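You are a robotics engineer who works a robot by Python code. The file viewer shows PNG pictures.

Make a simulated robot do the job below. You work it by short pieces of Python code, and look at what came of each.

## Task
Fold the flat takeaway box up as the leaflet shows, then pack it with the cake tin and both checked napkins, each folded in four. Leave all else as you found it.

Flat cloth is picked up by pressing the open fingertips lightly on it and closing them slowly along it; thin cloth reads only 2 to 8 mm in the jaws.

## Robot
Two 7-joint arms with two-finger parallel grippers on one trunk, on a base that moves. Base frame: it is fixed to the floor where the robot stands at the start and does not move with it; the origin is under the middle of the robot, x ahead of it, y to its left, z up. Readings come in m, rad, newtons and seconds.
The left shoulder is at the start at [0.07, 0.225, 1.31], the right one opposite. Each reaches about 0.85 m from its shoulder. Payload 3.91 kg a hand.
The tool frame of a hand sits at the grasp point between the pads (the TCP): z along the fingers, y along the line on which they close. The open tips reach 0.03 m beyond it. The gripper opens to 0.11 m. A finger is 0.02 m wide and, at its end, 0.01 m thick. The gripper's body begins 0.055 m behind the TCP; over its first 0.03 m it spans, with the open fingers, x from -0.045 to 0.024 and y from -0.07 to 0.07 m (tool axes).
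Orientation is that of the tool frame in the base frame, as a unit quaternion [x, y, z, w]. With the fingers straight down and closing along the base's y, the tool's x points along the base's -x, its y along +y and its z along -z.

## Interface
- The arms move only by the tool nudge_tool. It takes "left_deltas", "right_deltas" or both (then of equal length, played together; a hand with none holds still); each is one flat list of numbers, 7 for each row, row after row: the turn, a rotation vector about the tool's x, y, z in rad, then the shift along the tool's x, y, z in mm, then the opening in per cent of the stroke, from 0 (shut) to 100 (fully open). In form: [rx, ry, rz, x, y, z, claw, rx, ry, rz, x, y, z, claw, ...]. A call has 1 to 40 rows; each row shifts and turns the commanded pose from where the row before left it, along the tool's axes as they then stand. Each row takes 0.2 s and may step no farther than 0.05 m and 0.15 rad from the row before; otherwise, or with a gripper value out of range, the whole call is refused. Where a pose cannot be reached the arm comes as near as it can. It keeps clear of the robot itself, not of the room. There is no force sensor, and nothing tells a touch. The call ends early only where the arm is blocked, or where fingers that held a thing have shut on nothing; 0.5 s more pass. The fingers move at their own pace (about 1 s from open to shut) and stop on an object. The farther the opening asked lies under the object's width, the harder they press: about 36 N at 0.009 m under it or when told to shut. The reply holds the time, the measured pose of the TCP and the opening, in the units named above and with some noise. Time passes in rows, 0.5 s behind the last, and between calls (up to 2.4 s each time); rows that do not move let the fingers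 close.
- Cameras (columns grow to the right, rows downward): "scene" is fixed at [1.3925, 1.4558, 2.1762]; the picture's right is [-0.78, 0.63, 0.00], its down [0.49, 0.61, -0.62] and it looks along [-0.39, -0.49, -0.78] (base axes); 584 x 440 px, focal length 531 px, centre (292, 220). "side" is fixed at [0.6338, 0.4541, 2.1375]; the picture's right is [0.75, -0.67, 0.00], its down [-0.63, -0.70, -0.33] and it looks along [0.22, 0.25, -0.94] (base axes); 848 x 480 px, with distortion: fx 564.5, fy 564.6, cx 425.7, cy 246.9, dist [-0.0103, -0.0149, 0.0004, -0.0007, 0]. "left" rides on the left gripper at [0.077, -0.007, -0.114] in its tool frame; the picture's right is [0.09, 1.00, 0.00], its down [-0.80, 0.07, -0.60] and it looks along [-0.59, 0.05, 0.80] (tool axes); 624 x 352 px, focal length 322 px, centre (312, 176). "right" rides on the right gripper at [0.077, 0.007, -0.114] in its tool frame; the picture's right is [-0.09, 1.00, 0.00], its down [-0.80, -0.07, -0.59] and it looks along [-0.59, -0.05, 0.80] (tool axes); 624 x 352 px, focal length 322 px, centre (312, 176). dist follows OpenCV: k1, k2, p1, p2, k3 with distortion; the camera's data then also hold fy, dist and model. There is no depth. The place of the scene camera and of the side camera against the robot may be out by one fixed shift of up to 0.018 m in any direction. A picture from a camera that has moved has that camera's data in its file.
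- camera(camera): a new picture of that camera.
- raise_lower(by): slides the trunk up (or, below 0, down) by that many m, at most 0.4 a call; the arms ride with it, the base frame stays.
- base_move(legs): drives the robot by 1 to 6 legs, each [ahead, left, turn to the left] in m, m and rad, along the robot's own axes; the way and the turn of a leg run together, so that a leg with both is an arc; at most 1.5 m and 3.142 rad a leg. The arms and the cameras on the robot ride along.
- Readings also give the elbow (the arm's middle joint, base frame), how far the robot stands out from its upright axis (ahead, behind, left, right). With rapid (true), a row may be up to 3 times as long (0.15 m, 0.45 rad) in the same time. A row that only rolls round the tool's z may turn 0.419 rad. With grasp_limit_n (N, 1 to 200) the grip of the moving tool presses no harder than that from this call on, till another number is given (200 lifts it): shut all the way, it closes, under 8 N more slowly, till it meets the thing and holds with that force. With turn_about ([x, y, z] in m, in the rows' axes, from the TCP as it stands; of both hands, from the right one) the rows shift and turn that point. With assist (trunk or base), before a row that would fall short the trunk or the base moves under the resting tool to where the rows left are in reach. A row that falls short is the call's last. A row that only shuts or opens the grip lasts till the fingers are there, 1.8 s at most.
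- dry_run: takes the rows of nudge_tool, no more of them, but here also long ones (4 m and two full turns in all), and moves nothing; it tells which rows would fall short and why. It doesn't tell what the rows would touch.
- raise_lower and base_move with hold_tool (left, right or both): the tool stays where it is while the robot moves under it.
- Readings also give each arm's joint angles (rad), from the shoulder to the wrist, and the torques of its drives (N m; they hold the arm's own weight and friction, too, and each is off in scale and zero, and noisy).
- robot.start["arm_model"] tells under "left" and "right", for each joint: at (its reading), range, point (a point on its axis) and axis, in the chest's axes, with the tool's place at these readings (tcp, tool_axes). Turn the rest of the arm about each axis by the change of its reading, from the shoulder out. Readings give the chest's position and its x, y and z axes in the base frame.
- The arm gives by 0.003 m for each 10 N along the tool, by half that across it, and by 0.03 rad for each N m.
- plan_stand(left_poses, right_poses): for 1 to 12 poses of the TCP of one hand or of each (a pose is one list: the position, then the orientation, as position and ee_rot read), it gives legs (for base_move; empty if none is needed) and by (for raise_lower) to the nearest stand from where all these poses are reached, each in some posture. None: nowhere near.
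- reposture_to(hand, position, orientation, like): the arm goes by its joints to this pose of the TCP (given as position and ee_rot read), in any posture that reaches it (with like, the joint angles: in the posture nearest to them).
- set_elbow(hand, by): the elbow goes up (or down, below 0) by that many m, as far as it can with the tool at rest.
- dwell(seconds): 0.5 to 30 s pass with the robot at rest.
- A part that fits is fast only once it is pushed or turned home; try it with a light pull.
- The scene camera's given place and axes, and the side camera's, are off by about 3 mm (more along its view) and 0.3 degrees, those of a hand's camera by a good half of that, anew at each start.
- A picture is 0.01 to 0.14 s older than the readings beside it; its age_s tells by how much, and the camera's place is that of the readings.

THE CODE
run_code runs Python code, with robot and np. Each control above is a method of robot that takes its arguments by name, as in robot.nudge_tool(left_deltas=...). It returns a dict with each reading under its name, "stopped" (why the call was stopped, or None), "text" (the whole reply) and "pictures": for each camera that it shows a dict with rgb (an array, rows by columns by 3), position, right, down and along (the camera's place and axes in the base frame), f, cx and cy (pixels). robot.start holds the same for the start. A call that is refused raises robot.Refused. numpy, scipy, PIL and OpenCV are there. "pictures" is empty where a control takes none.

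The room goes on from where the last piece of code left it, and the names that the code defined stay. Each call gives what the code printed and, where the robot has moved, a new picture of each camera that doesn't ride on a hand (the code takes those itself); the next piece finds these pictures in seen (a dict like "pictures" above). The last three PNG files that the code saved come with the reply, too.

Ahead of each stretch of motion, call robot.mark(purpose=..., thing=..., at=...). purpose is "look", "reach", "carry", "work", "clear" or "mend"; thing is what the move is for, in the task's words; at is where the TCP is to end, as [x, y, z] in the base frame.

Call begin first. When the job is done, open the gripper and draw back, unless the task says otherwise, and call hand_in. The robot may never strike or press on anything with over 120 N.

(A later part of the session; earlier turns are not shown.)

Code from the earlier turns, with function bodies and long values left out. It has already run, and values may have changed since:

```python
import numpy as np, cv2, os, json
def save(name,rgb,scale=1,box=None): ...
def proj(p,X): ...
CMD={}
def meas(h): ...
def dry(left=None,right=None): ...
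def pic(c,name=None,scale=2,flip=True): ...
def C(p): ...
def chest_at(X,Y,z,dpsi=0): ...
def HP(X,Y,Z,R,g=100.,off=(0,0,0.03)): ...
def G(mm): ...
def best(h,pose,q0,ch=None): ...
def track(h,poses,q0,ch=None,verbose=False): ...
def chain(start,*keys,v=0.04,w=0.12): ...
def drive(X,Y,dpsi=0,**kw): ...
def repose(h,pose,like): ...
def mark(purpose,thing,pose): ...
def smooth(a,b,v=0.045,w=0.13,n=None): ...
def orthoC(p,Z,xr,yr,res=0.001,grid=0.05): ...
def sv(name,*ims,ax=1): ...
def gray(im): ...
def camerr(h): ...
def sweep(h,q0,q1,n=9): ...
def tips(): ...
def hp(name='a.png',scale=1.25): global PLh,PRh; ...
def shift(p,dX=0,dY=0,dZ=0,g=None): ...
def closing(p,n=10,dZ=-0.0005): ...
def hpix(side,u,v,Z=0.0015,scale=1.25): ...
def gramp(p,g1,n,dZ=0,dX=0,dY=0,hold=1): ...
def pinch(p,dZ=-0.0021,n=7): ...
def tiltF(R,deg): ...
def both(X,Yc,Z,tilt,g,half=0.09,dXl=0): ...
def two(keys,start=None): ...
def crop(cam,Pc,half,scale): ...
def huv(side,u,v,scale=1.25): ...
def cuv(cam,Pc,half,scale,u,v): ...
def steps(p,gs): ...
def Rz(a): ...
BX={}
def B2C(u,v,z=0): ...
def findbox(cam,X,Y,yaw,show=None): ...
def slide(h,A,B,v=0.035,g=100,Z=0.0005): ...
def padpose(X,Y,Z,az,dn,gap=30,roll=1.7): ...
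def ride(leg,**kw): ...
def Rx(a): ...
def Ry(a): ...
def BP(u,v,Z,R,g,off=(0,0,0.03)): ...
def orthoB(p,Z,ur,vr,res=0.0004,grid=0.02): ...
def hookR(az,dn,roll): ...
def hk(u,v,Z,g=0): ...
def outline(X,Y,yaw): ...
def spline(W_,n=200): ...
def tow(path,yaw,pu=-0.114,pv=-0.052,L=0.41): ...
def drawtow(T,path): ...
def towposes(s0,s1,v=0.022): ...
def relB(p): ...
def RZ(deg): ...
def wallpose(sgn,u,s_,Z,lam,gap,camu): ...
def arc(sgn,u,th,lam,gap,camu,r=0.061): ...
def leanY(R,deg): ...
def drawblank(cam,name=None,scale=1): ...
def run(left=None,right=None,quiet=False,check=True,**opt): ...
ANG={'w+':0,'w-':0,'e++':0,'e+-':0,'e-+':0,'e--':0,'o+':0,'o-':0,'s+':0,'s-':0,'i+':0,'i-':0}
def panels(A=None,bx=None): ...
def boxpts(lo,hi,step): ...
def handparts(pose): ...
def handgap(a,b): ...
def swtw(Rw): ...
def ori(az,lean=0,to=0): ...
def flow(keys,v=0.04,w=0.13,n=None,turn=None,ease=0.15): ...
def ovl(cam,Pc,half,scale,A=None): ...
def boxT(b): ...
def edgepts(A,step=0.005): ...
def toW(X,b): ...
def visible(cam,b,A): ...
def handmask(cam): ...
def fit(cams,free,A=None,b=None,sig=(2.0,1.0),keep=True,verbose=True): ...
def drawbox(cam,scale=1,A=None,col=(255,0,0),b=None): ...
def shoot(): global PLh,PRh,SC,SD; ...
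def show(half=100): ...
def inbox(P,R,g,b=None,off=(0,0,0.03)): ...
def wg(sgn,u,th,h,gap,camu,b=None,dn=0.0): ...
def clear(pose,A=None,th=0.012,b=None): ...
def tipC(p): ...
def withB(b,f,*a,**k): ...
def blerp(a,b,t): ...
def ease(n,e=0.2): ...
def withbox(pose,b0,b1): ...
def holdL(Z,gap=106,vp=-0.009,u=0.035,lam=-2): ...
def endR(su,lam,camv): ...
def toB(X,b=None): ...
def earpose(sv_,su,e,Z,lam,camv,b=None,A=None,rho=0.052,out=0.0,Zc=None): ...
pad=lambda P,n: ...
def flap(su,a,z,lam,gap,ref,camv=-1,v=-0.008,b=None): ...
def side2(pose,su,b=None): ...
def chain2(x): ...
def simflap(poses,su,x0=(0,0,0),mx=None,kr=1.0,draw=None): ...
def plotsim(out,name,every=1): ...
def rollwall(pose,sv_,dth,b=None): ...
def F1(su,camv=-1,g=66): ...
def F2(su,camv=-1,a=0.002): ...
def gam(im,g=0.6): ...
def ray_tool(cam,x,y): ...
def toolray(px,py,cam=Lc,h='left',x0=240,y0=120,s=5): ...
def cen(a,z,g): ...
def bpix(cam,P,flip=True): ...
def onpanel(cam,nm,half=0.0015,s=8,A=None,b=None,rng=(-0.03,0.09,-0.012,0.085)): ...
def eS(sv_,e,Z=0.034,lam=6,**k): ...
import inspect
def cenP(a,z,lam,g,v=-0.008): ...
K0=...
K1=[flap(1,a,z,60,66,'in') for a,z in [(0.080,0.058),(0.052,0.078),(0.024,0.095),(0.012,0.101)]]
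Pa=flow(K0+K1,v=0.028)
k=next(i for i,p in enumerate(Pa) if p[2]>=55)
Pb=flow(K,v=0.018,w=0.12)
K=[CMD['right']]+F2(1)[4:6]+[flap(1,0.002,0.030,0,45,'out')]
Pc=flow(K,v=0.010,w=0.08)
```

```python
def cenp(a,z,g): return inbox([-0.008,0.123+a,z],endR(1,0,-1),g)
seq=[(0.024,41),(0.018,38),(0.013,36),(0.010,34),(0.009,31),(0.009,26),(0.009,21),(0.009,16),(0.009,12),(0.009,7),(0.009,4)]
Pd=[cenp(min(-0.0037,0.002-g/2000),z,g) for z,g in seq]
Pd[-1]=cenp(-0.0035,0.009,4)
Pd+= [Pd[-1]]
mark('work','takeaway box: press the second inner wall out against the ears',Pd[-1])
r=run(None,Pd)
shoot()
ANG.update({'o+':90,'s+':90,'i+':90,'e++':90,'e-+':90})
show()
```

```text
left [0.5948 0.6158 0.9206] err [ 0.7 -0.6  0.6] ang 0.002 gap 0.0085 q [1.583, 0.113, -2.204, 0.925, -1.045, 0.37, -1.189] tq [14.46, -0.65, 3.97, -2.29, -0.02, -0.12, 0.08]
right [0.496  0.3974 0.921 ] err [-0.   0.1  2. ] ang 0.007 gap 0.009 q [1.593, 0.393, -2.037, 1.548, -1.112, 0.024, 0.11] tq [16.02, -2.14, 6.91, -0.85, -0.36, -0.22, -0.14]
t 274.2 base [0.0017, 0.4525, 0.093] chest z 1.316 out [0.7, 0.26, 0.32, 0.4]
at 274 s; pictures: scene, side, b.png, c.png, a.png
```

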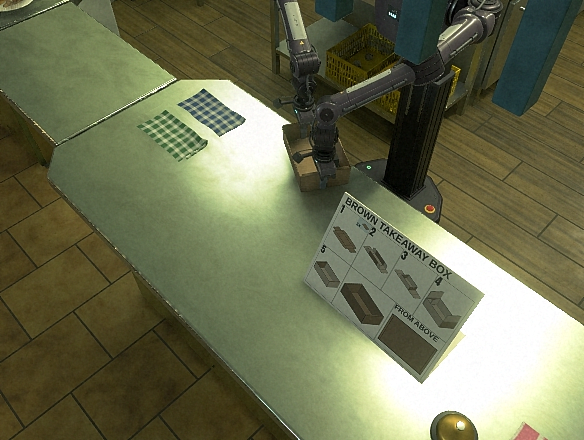

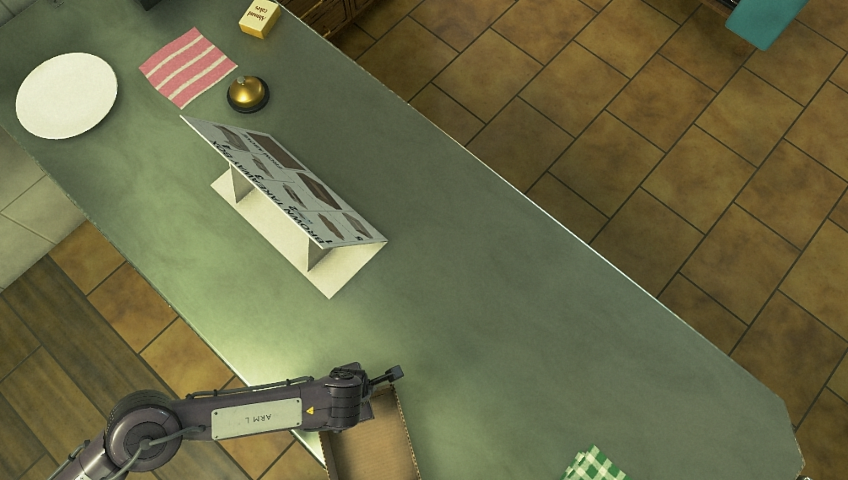

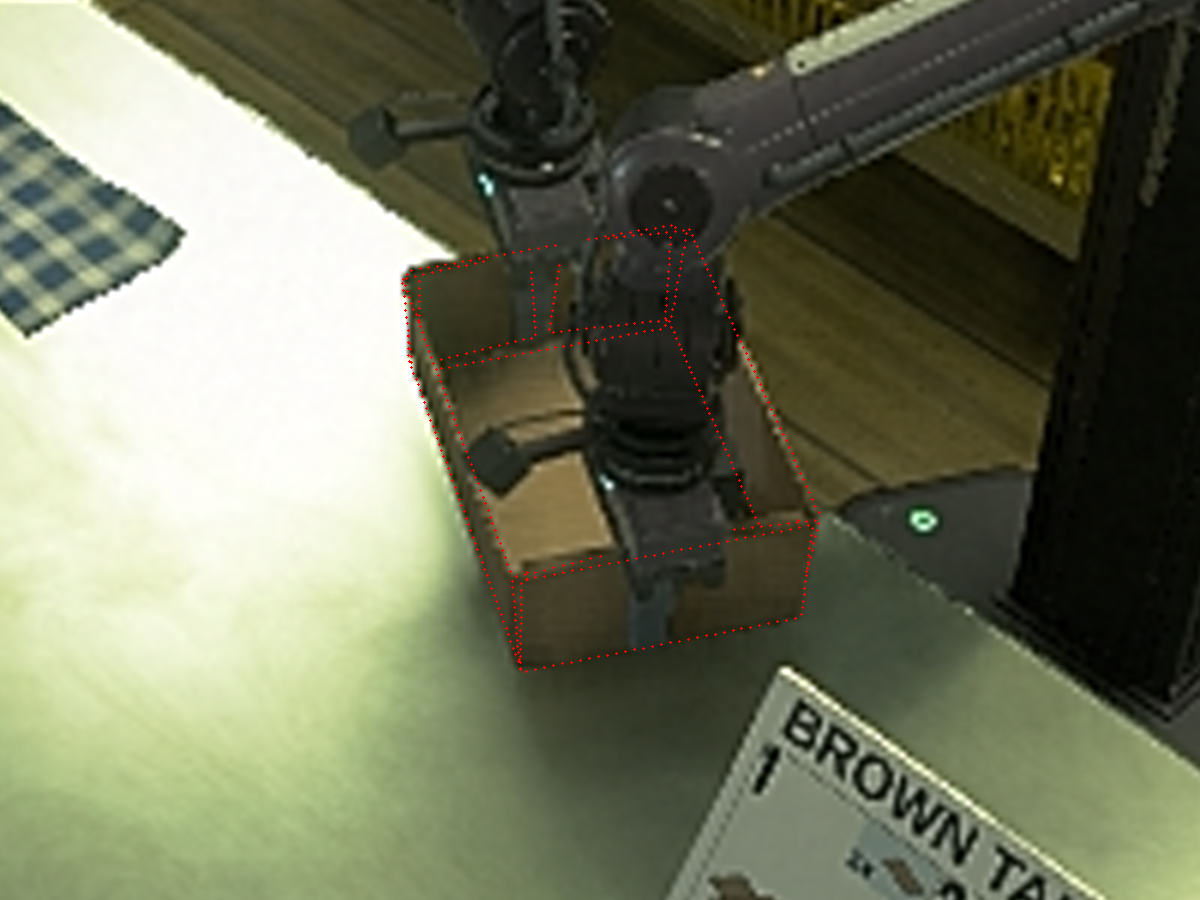

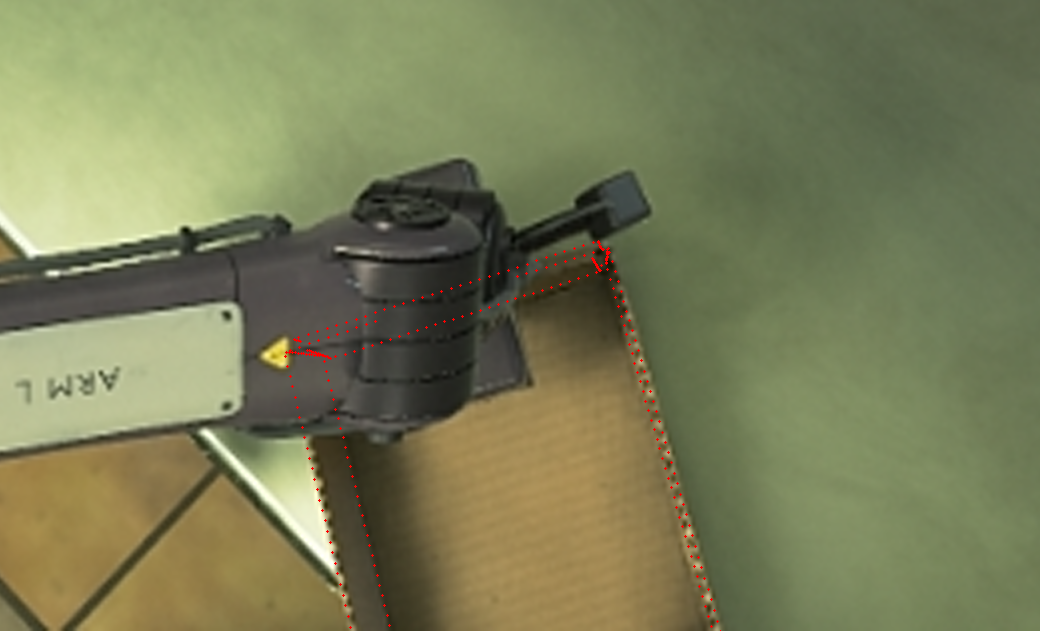

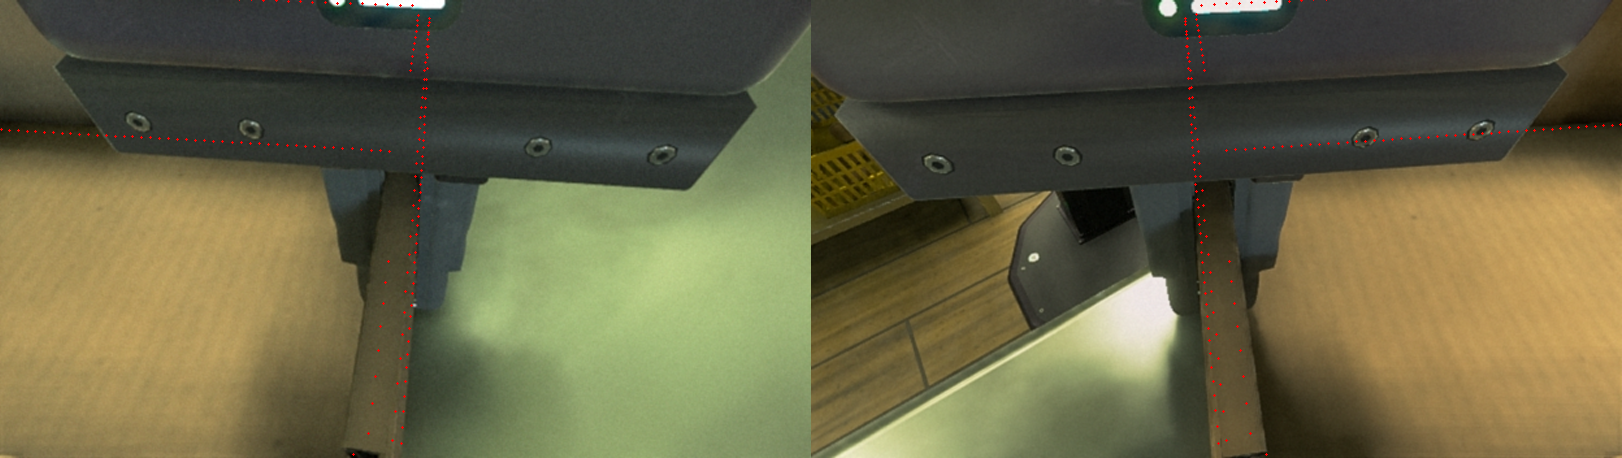

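```python
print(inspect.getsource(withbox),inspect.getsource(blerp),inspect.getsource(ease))
b0=dict(BX);b1=dict(BX,X=0.142,Y=0.484,yaw=np.radians(-180))
L0=CMD['left'];R0=CMD['right']
print(tipC(L0),tipC(R0),tipC(withbox(L0,b0,b1)),tipC(withbox(R0,b0,b1)))
n=10;PL=[];PR=[]
for t in ease(n):
    b=blerp(b0,b1,t);b['Z']=0.006*min(1,np.sin(np.pi*t)*2.5)
    PL.append(withbox(L0,b0,b));PR.append(withbox(R0,b0,b))
print([tipC(p) for p in PR])
print(dry(PL,PR))
```

```text
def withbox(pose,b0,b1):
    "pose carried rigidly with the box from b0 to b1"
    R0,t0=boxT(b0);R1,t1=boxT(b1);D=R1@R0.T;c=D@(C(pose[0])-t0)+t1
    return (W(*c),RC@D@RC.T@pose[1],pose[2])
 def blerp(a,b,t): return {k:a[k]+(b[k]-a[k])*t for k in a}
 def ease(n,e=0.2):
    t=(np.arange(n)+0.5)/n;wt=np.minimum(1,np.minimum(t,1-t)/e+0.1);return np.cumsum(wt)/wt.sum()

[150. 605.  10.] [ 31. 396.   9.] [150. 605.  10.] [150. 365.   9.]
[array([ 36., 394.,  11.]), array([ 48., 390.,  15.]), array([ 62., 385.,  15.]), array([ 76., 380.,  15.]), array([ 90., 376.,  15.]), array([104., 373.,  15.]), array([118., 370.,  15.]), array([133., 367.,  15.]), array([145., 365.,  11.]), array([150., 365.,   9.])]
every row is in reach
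at 274 s; pictures: scene, side
```

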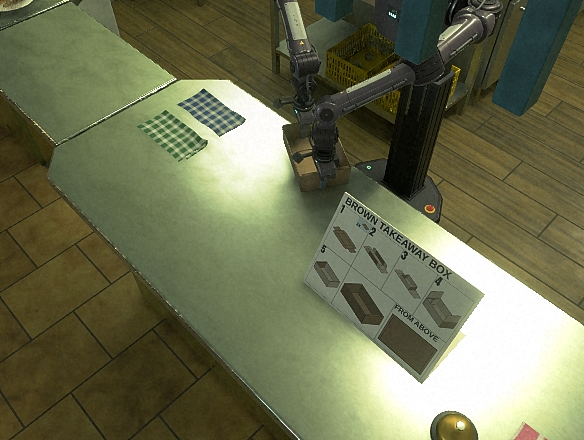

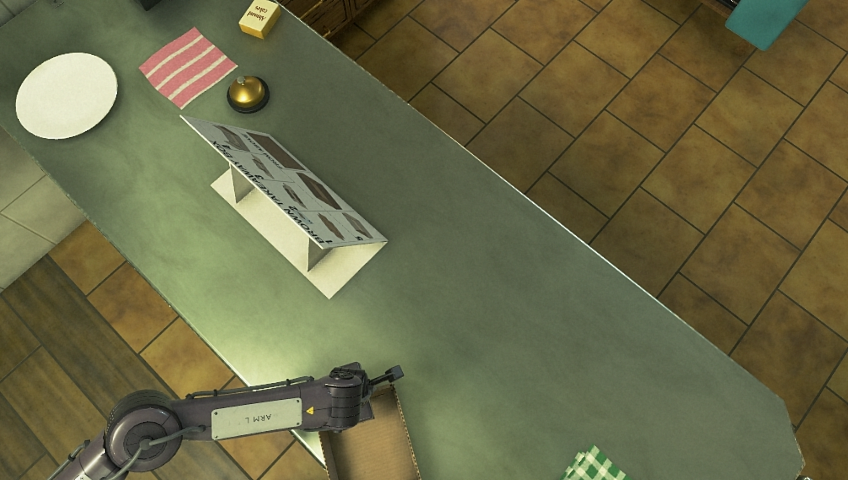

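```python
PR=[(p,R,0.0) for p,R,g in PR]
mark('carry','takeaway box',PR[-1])
r=run(PL,PR)
BX.update(b1)
shoot();ANG.update({'w+':88,'w-':88})
show()
```

```text
left [0.5952 0.6152 0.921 ] err [ 1.  -0.7  1. ] ang 0.003 gap 0.0085 q [1.529, 0.133, -2.07, 0.88, -1.141, 0.274, -0.761] tq [14.37, 0.09, 4.24, -1.36, -0.55, -0.4, 0.06]
right [0.6172 0.3768 0.9209] err [ 0.2 -0.2  1.9] ang 0.005 gap 0.009 q [1.597, 0.176, -2.211, 0.972, -1.031, 0.361, -0.679] tq [20.43, -0.86, 5.05, -3.12, -0.35, -0.65, -0.2]
t 276.6 base [0.0017, 0.4525, 0.095] chest z 1.3161 out [0.71, 0.26, 0.33, 0.34]
at 277 s; pictures: scene, side, b.png, c.png, a.png
```

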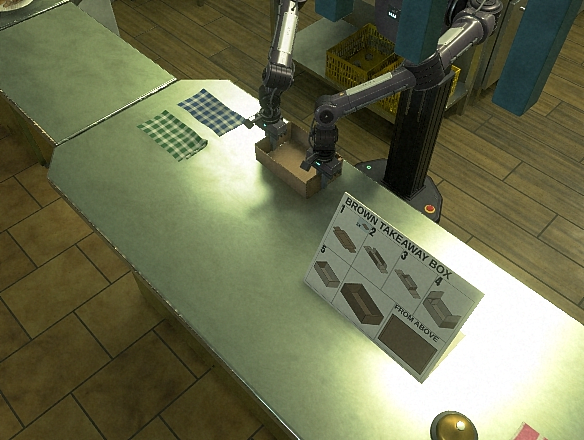

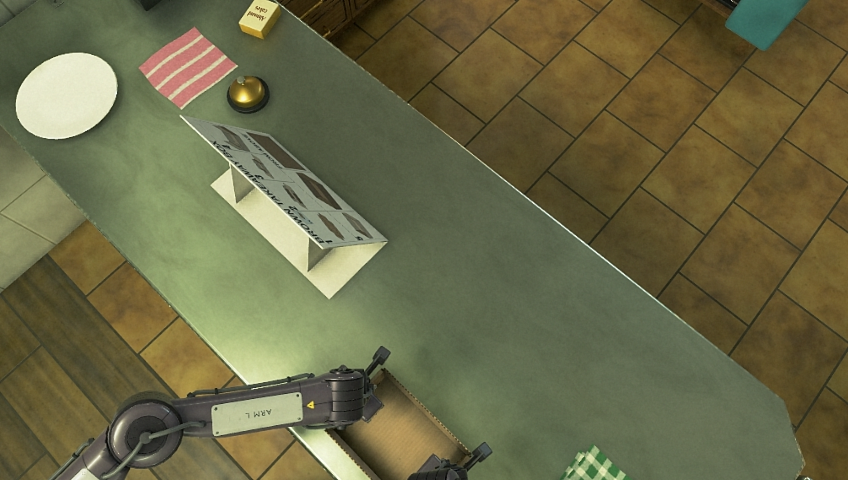

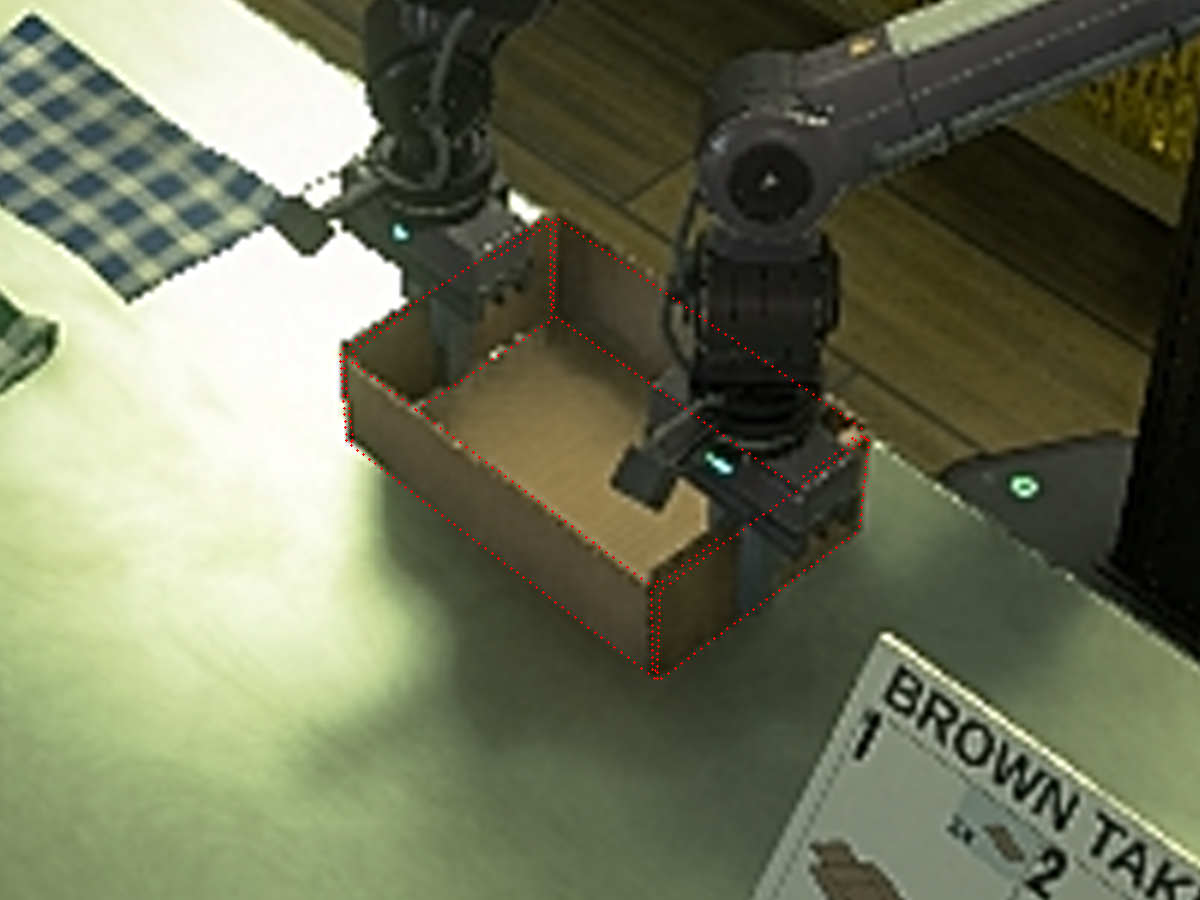

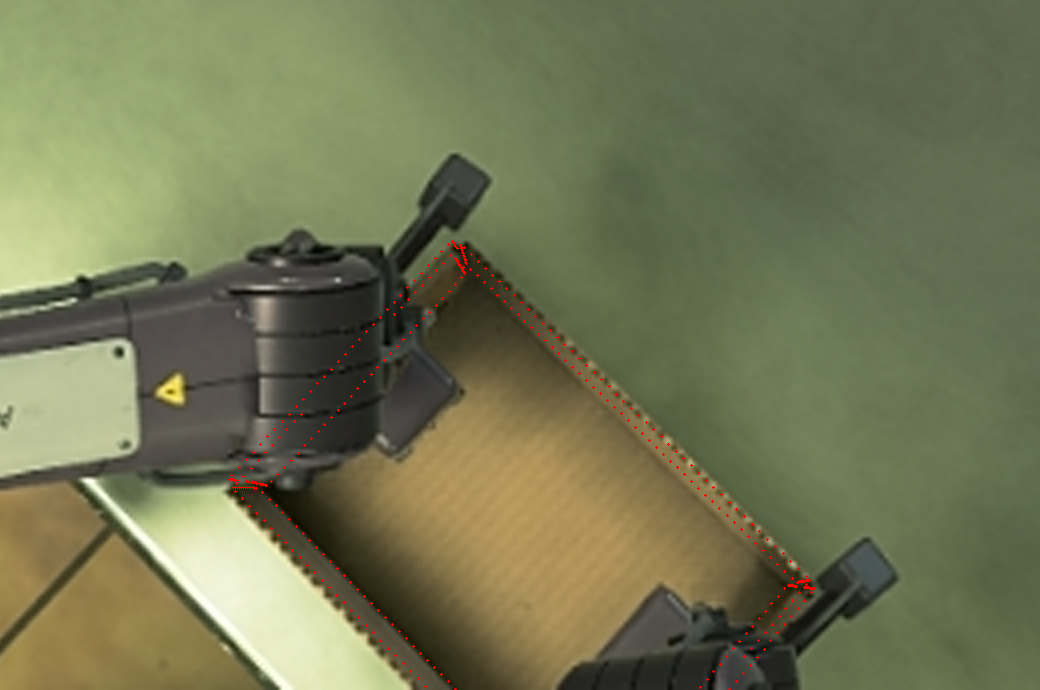

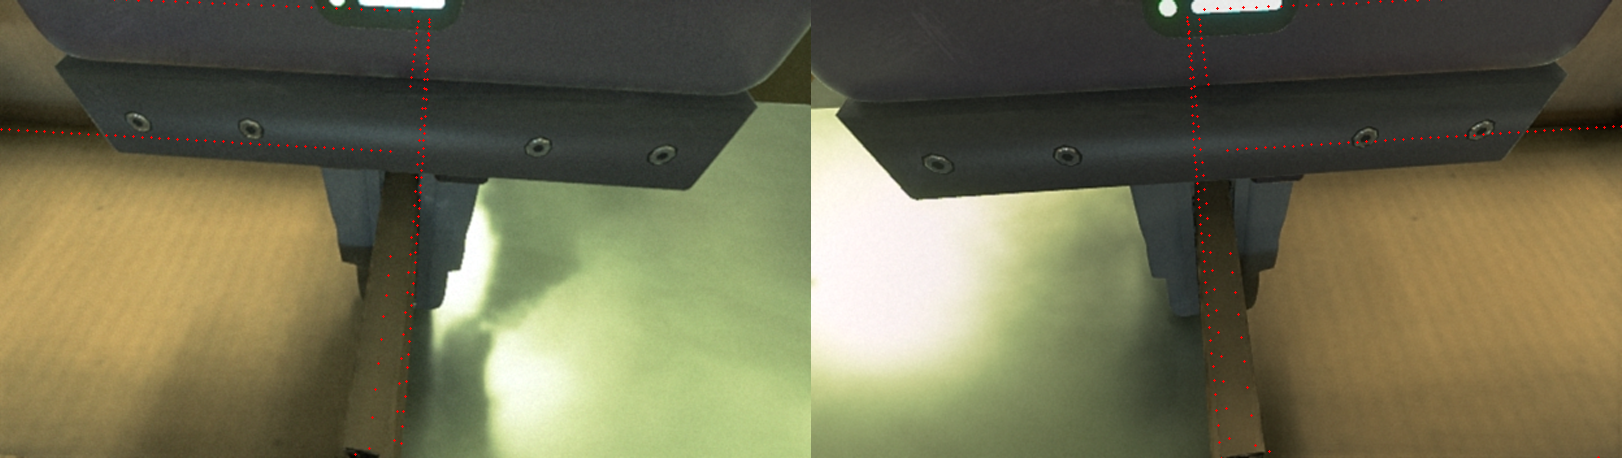

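```python
save('c.png',crop(SC,(0.142,0.37,0.0),30,14))
L0=CMD['left'];R0=CMD['right']
def upz(p,z,g): 
    c=C(p[0]+p[1][:,2]*0.03);return shift(p,0,0,z-c[2],G(g))
zs=[(0.011,20),(0.012,24),(0.016,24),(0.028,24),(0.046,24),(0.064,24),(0.078,22),(0.085,18),(0.087,14)]
PL=[upz(L0,z,g) for z,g in zs];PR=[upz(R0,z,g) for z,g in zs]
print(tipC(PL[-1]),tipC(PR[-1]),PL[-1][2])
mark('reach','takeaway box: tops of the end walls',PR[-1])
r=run(PL,PR)
shoot()
save('a.png',np.concatenate([PLh['rgb'][::-1,::-1],PRh['rgb'][::-1,::-1]],1).repeat(2,0).repeat(2,1)[:, :])
save('b.png',crop(SC,(0.142,0.484,0.03),75,8))
```

```text
[150. 605.  87.] [150. 365.  87.] 12.727272727272727
left [0.5941 0.617  0.9974] err [-0.1  1.1  0.4] ang 0.002 gap 0.0135 q [1.676, 0.208, -2.002, 1.028, -1.26, 0.29, -0.737] tq [15.08, -1.07, 5.09, -1.59, -0.07, 0.02, 0.08]
right [0.6166 0.3759 0.9978] err [-0.4 -1.1  0.8] ang 0.004 gap 0.014 q [1.754, 0.241, -2.154, 1.108, -1.148, 0.389, -0.668] tq [22.71, -0.65, 7.56, -3.81, -0.18, -0.33, -0.08]
t 279.6 base [0.0017, 0.4525, 0.095] chest z 1.316 out [0.71, 0.26, 0.35, 0.36]
at 280 s; pictures: scene, side, c.png, b.png
```

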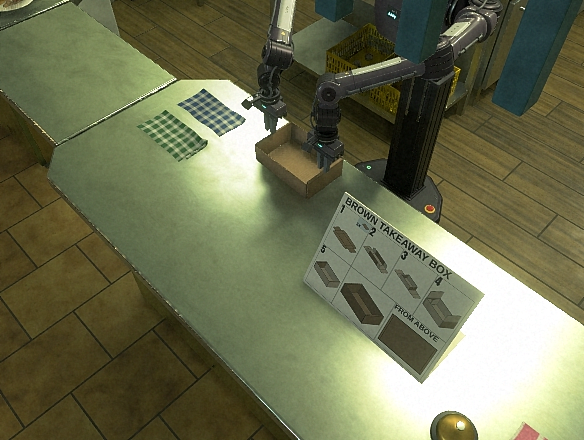

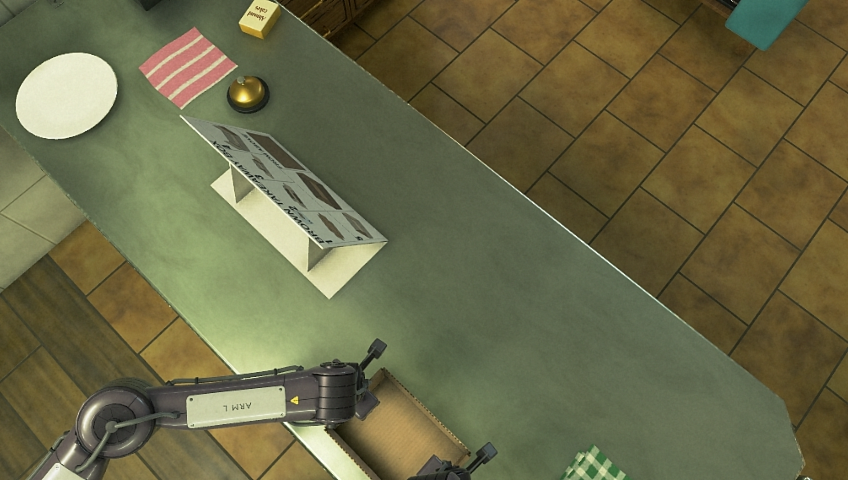

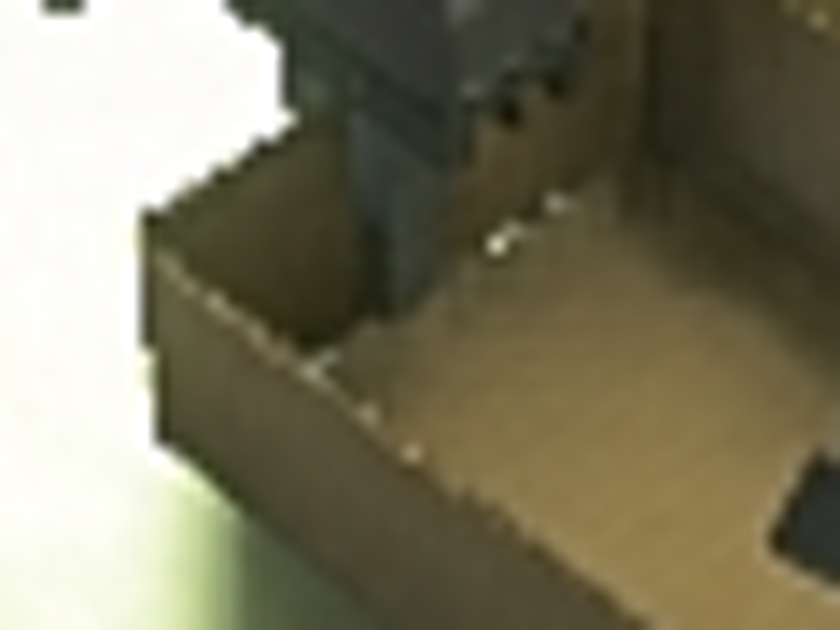

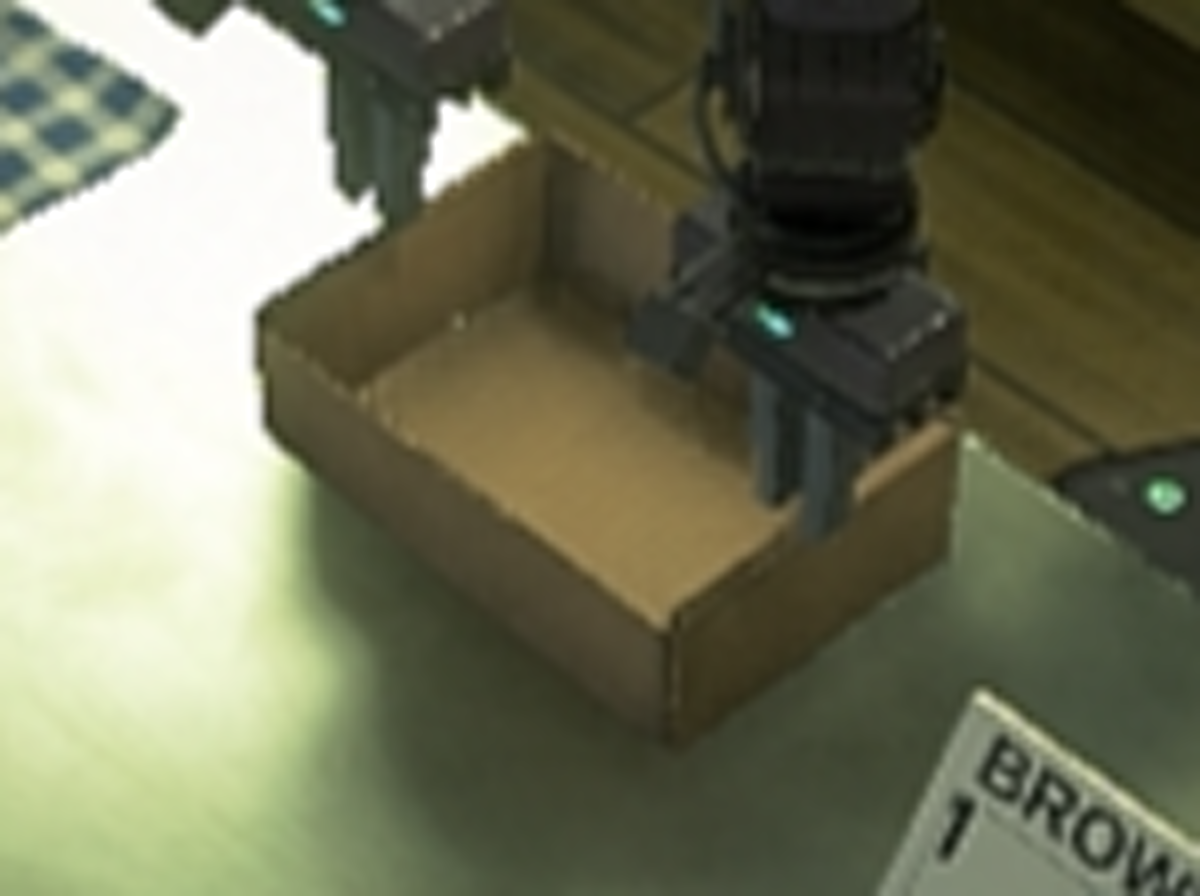

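```python
def avgh(name,n=6):
    P=[pic(name) for _ in range(n)];c=dict(P[0]);c['rgb']=np.mean([p['rgb'] for p in P],0).astype(np.uint8);return c
HL0=avgh('left');HR0=avgh('right')
def big(c,s=2): return cv2.resize(c['rgb'][::-1,::-1],None,fx=s,fy=s,interpolation=cv2.INTER_CUBIC)
save('a.png',big(HL0));save('b.png',big(HR0))
```

```text
at 280 s; pictures: a.png, b.png
```

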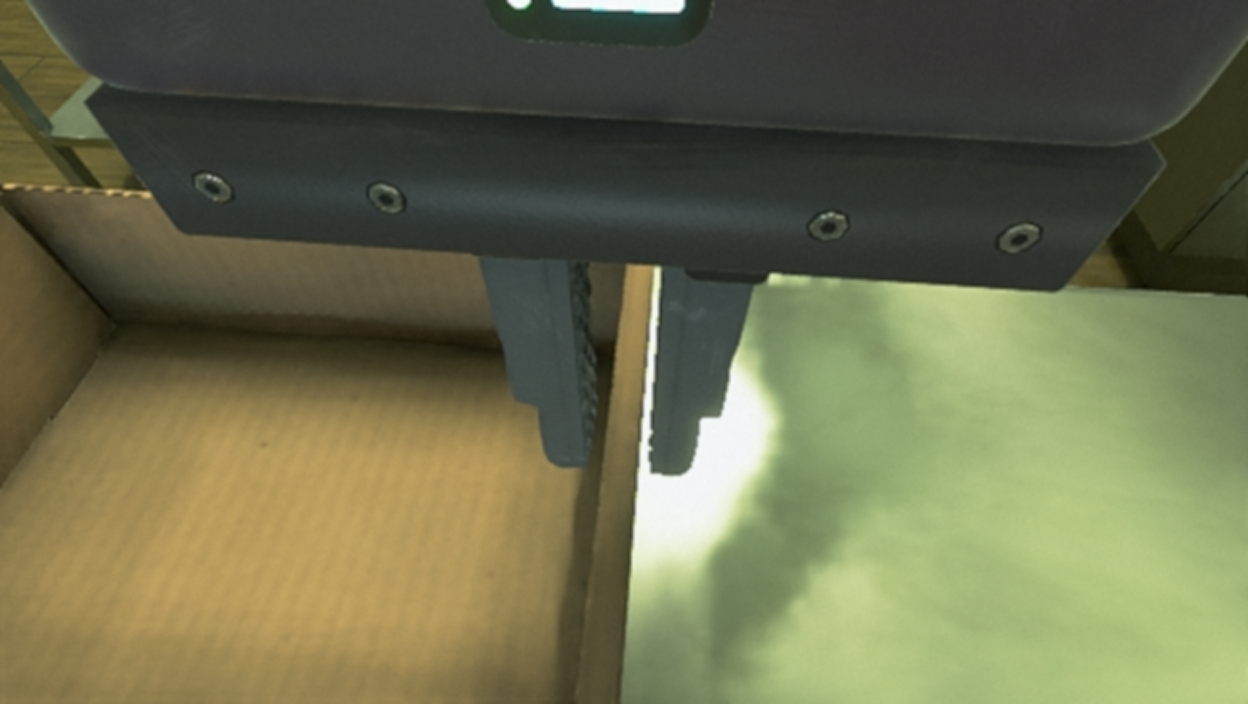

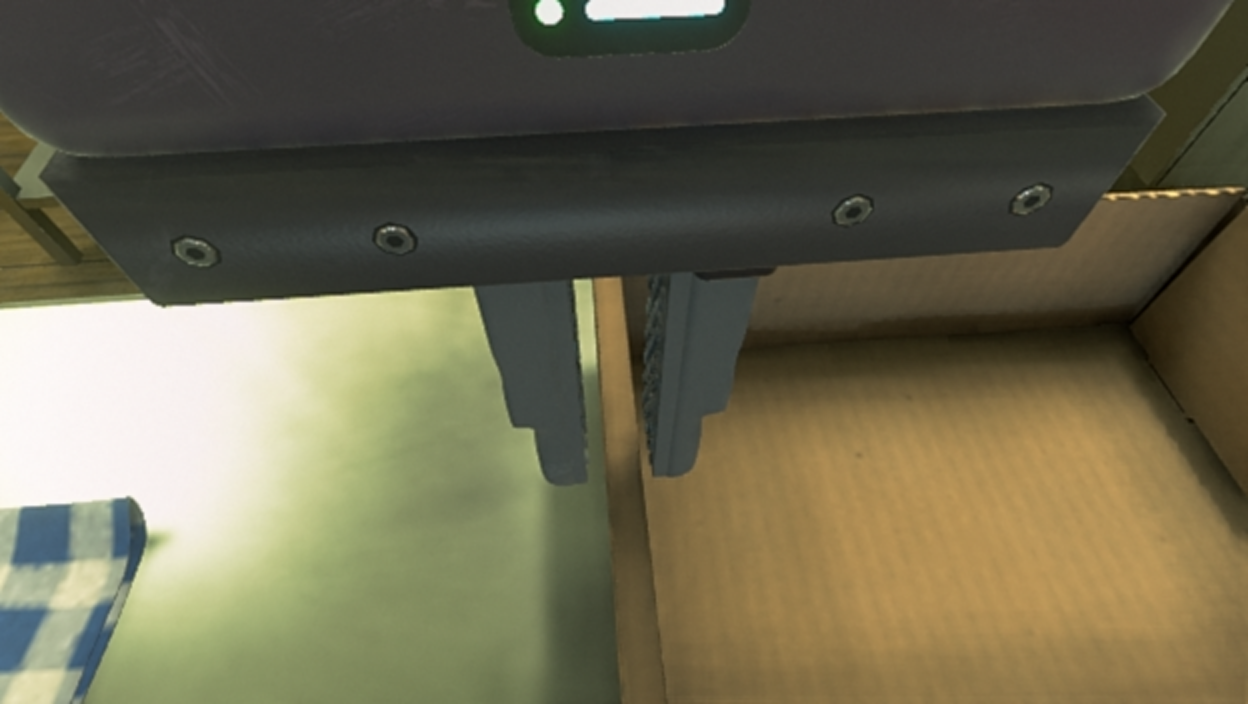

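```python
zs=[(0.086,0),(0.085,0),(0.083,0),(0.080,0),(0.076,0),(0.072,0),(0.069,0),(0.068,0),(0.068,0)]
PL=[upz(L0,z,g) for z,g in zs];PR=[upz(R0,z,g) for z,g in zs]
mark('work','takeaway box: press both end walls down',PR[-1])
r=run(PL,PR)
for h in('left','right'):
    p,R=meas(h);print(h,C(p+R[:,2]*0.03).round(4))
HL1=avgh('left');HR1=avgh('right')
save('a.png',big(HL1));save('b.png',big(HR1))
```

```text
left [0.5937 0.6168 0.9877] err [-0.5  0.9  9.7] ang 0.007 gap 0.0 q [1.646, 0.185, -2.014, 0.979, -1.243, 0.295, -0.752] tq [7.72, -1.94, 2.37, -0.25, 0.61, -0.04, 0.06]
right [0.6157 0.3762 0.9859] err [-1.3 -0.8  7.9] ang 0.009 gap 0.0 q [1.719, 0.223, -2.162, 1.065, -1.127, 0.389, -0.681] tq [14.8, -1.78, 4.53, -1.81, 0.0, -0.42, -0.2]
t 281.5 base [0.0017, 0.4525, 0.095] chest z 1.3164 out [0.71, 0.26, 0.34, 0.36]
left [0.1495 0.6054 0.0777]
right [0.1488 0.364  0.0759]
at 282 s; pictures: scene, side, a.png, b.png
```

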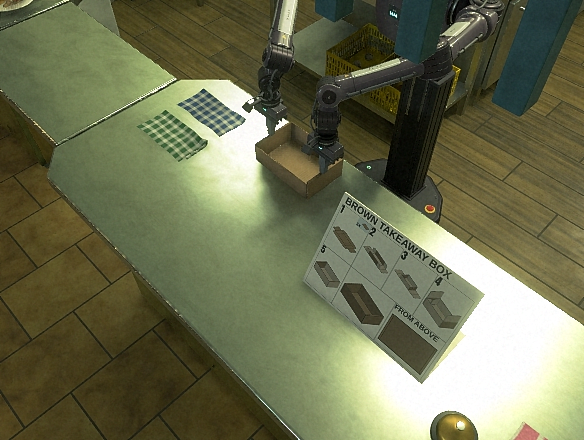

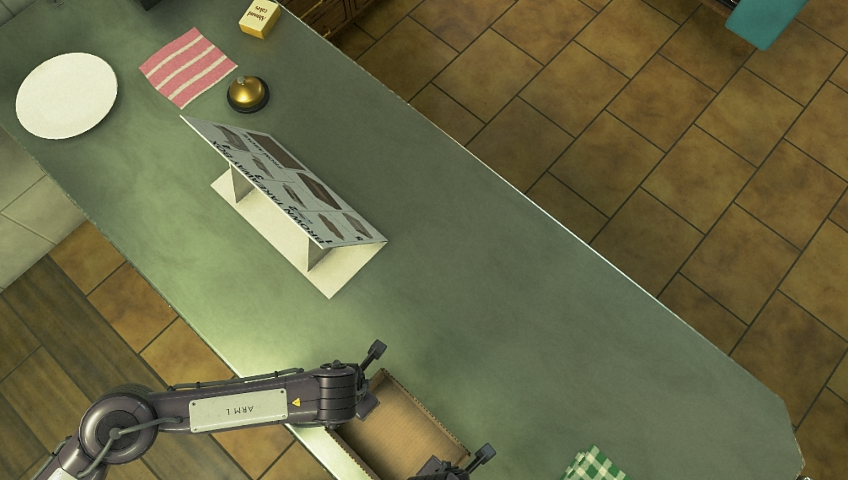

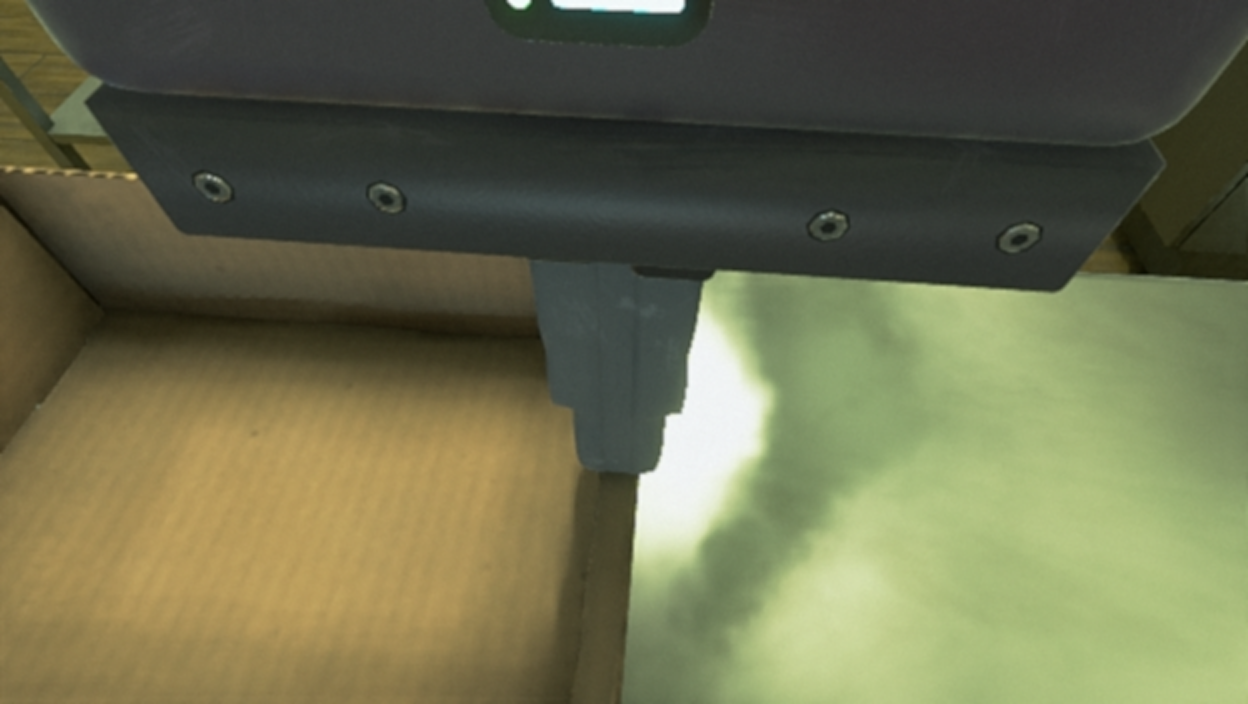

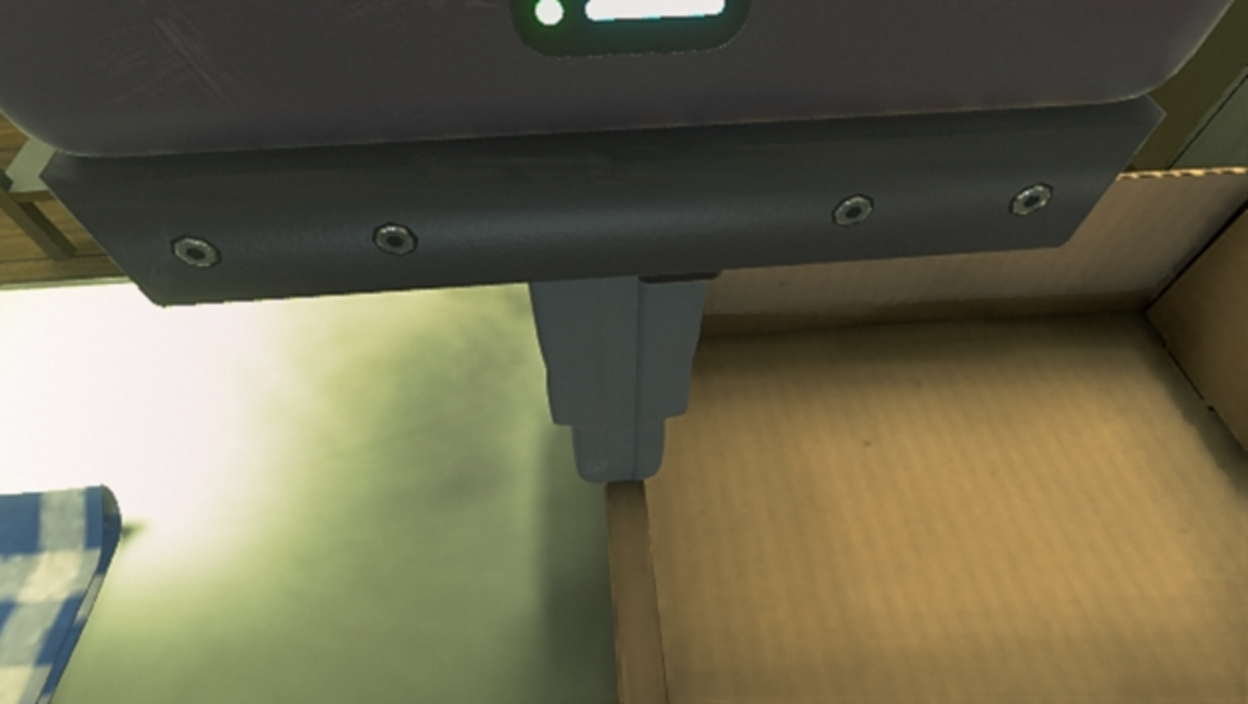

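```python
HL1=avgh('left',16);HR1=avgh('right',16)
def zoom(c,P,hw,hh,s,pts=None,g=0.7):
    u=proj(c,toW(np.array([P]),BX))[0];x0=int(np.clip(u[0]-hw,0,c['rgb'].shape[1]-2*hw));y0=int(np.clip(u[1]-hh,0,c['rgb'].shape[0]-2*hh))
    im=c['rgb'][y0:y0+2*hh,x0:x0+2*hw].astype(np.float32);im=((im/im.max())**g*255).astype(np.uint8)
    im=cv2.resize(im,None,fx=s,fy=s,interpolation=cv2.INTER_CUBIC)
    if pts is not None:
        for q in proj(c,toW(np.array(pts),BX)): cv2.circle(im,(int((q[0]-x0+0.5)*s),int((q[1]-y0+0.5)*s)),2,(255,0,0),-1)
    return im[::-1,::-1]
a=zoom(HR1,[0.045,-0.114,0.003],40,55,8);b=zoom(HL1,[0.045,0.114,0.003],40,55,8)
save('a.png',np.concatenate([b,a],1))
a=zoom(HR0,[0.045,-0.114,0.003],40,55,8);b=zoom(HL0,[0.045,0.114,0.003],40,55,8)
save('b.png',np.concatenate([b,a],1))
shoot();save('c.png',crop(SD,(0.142,0.57,0.03),70,8))
```

```text
at 282 s; pictures: a.png, b.png, c.png
```

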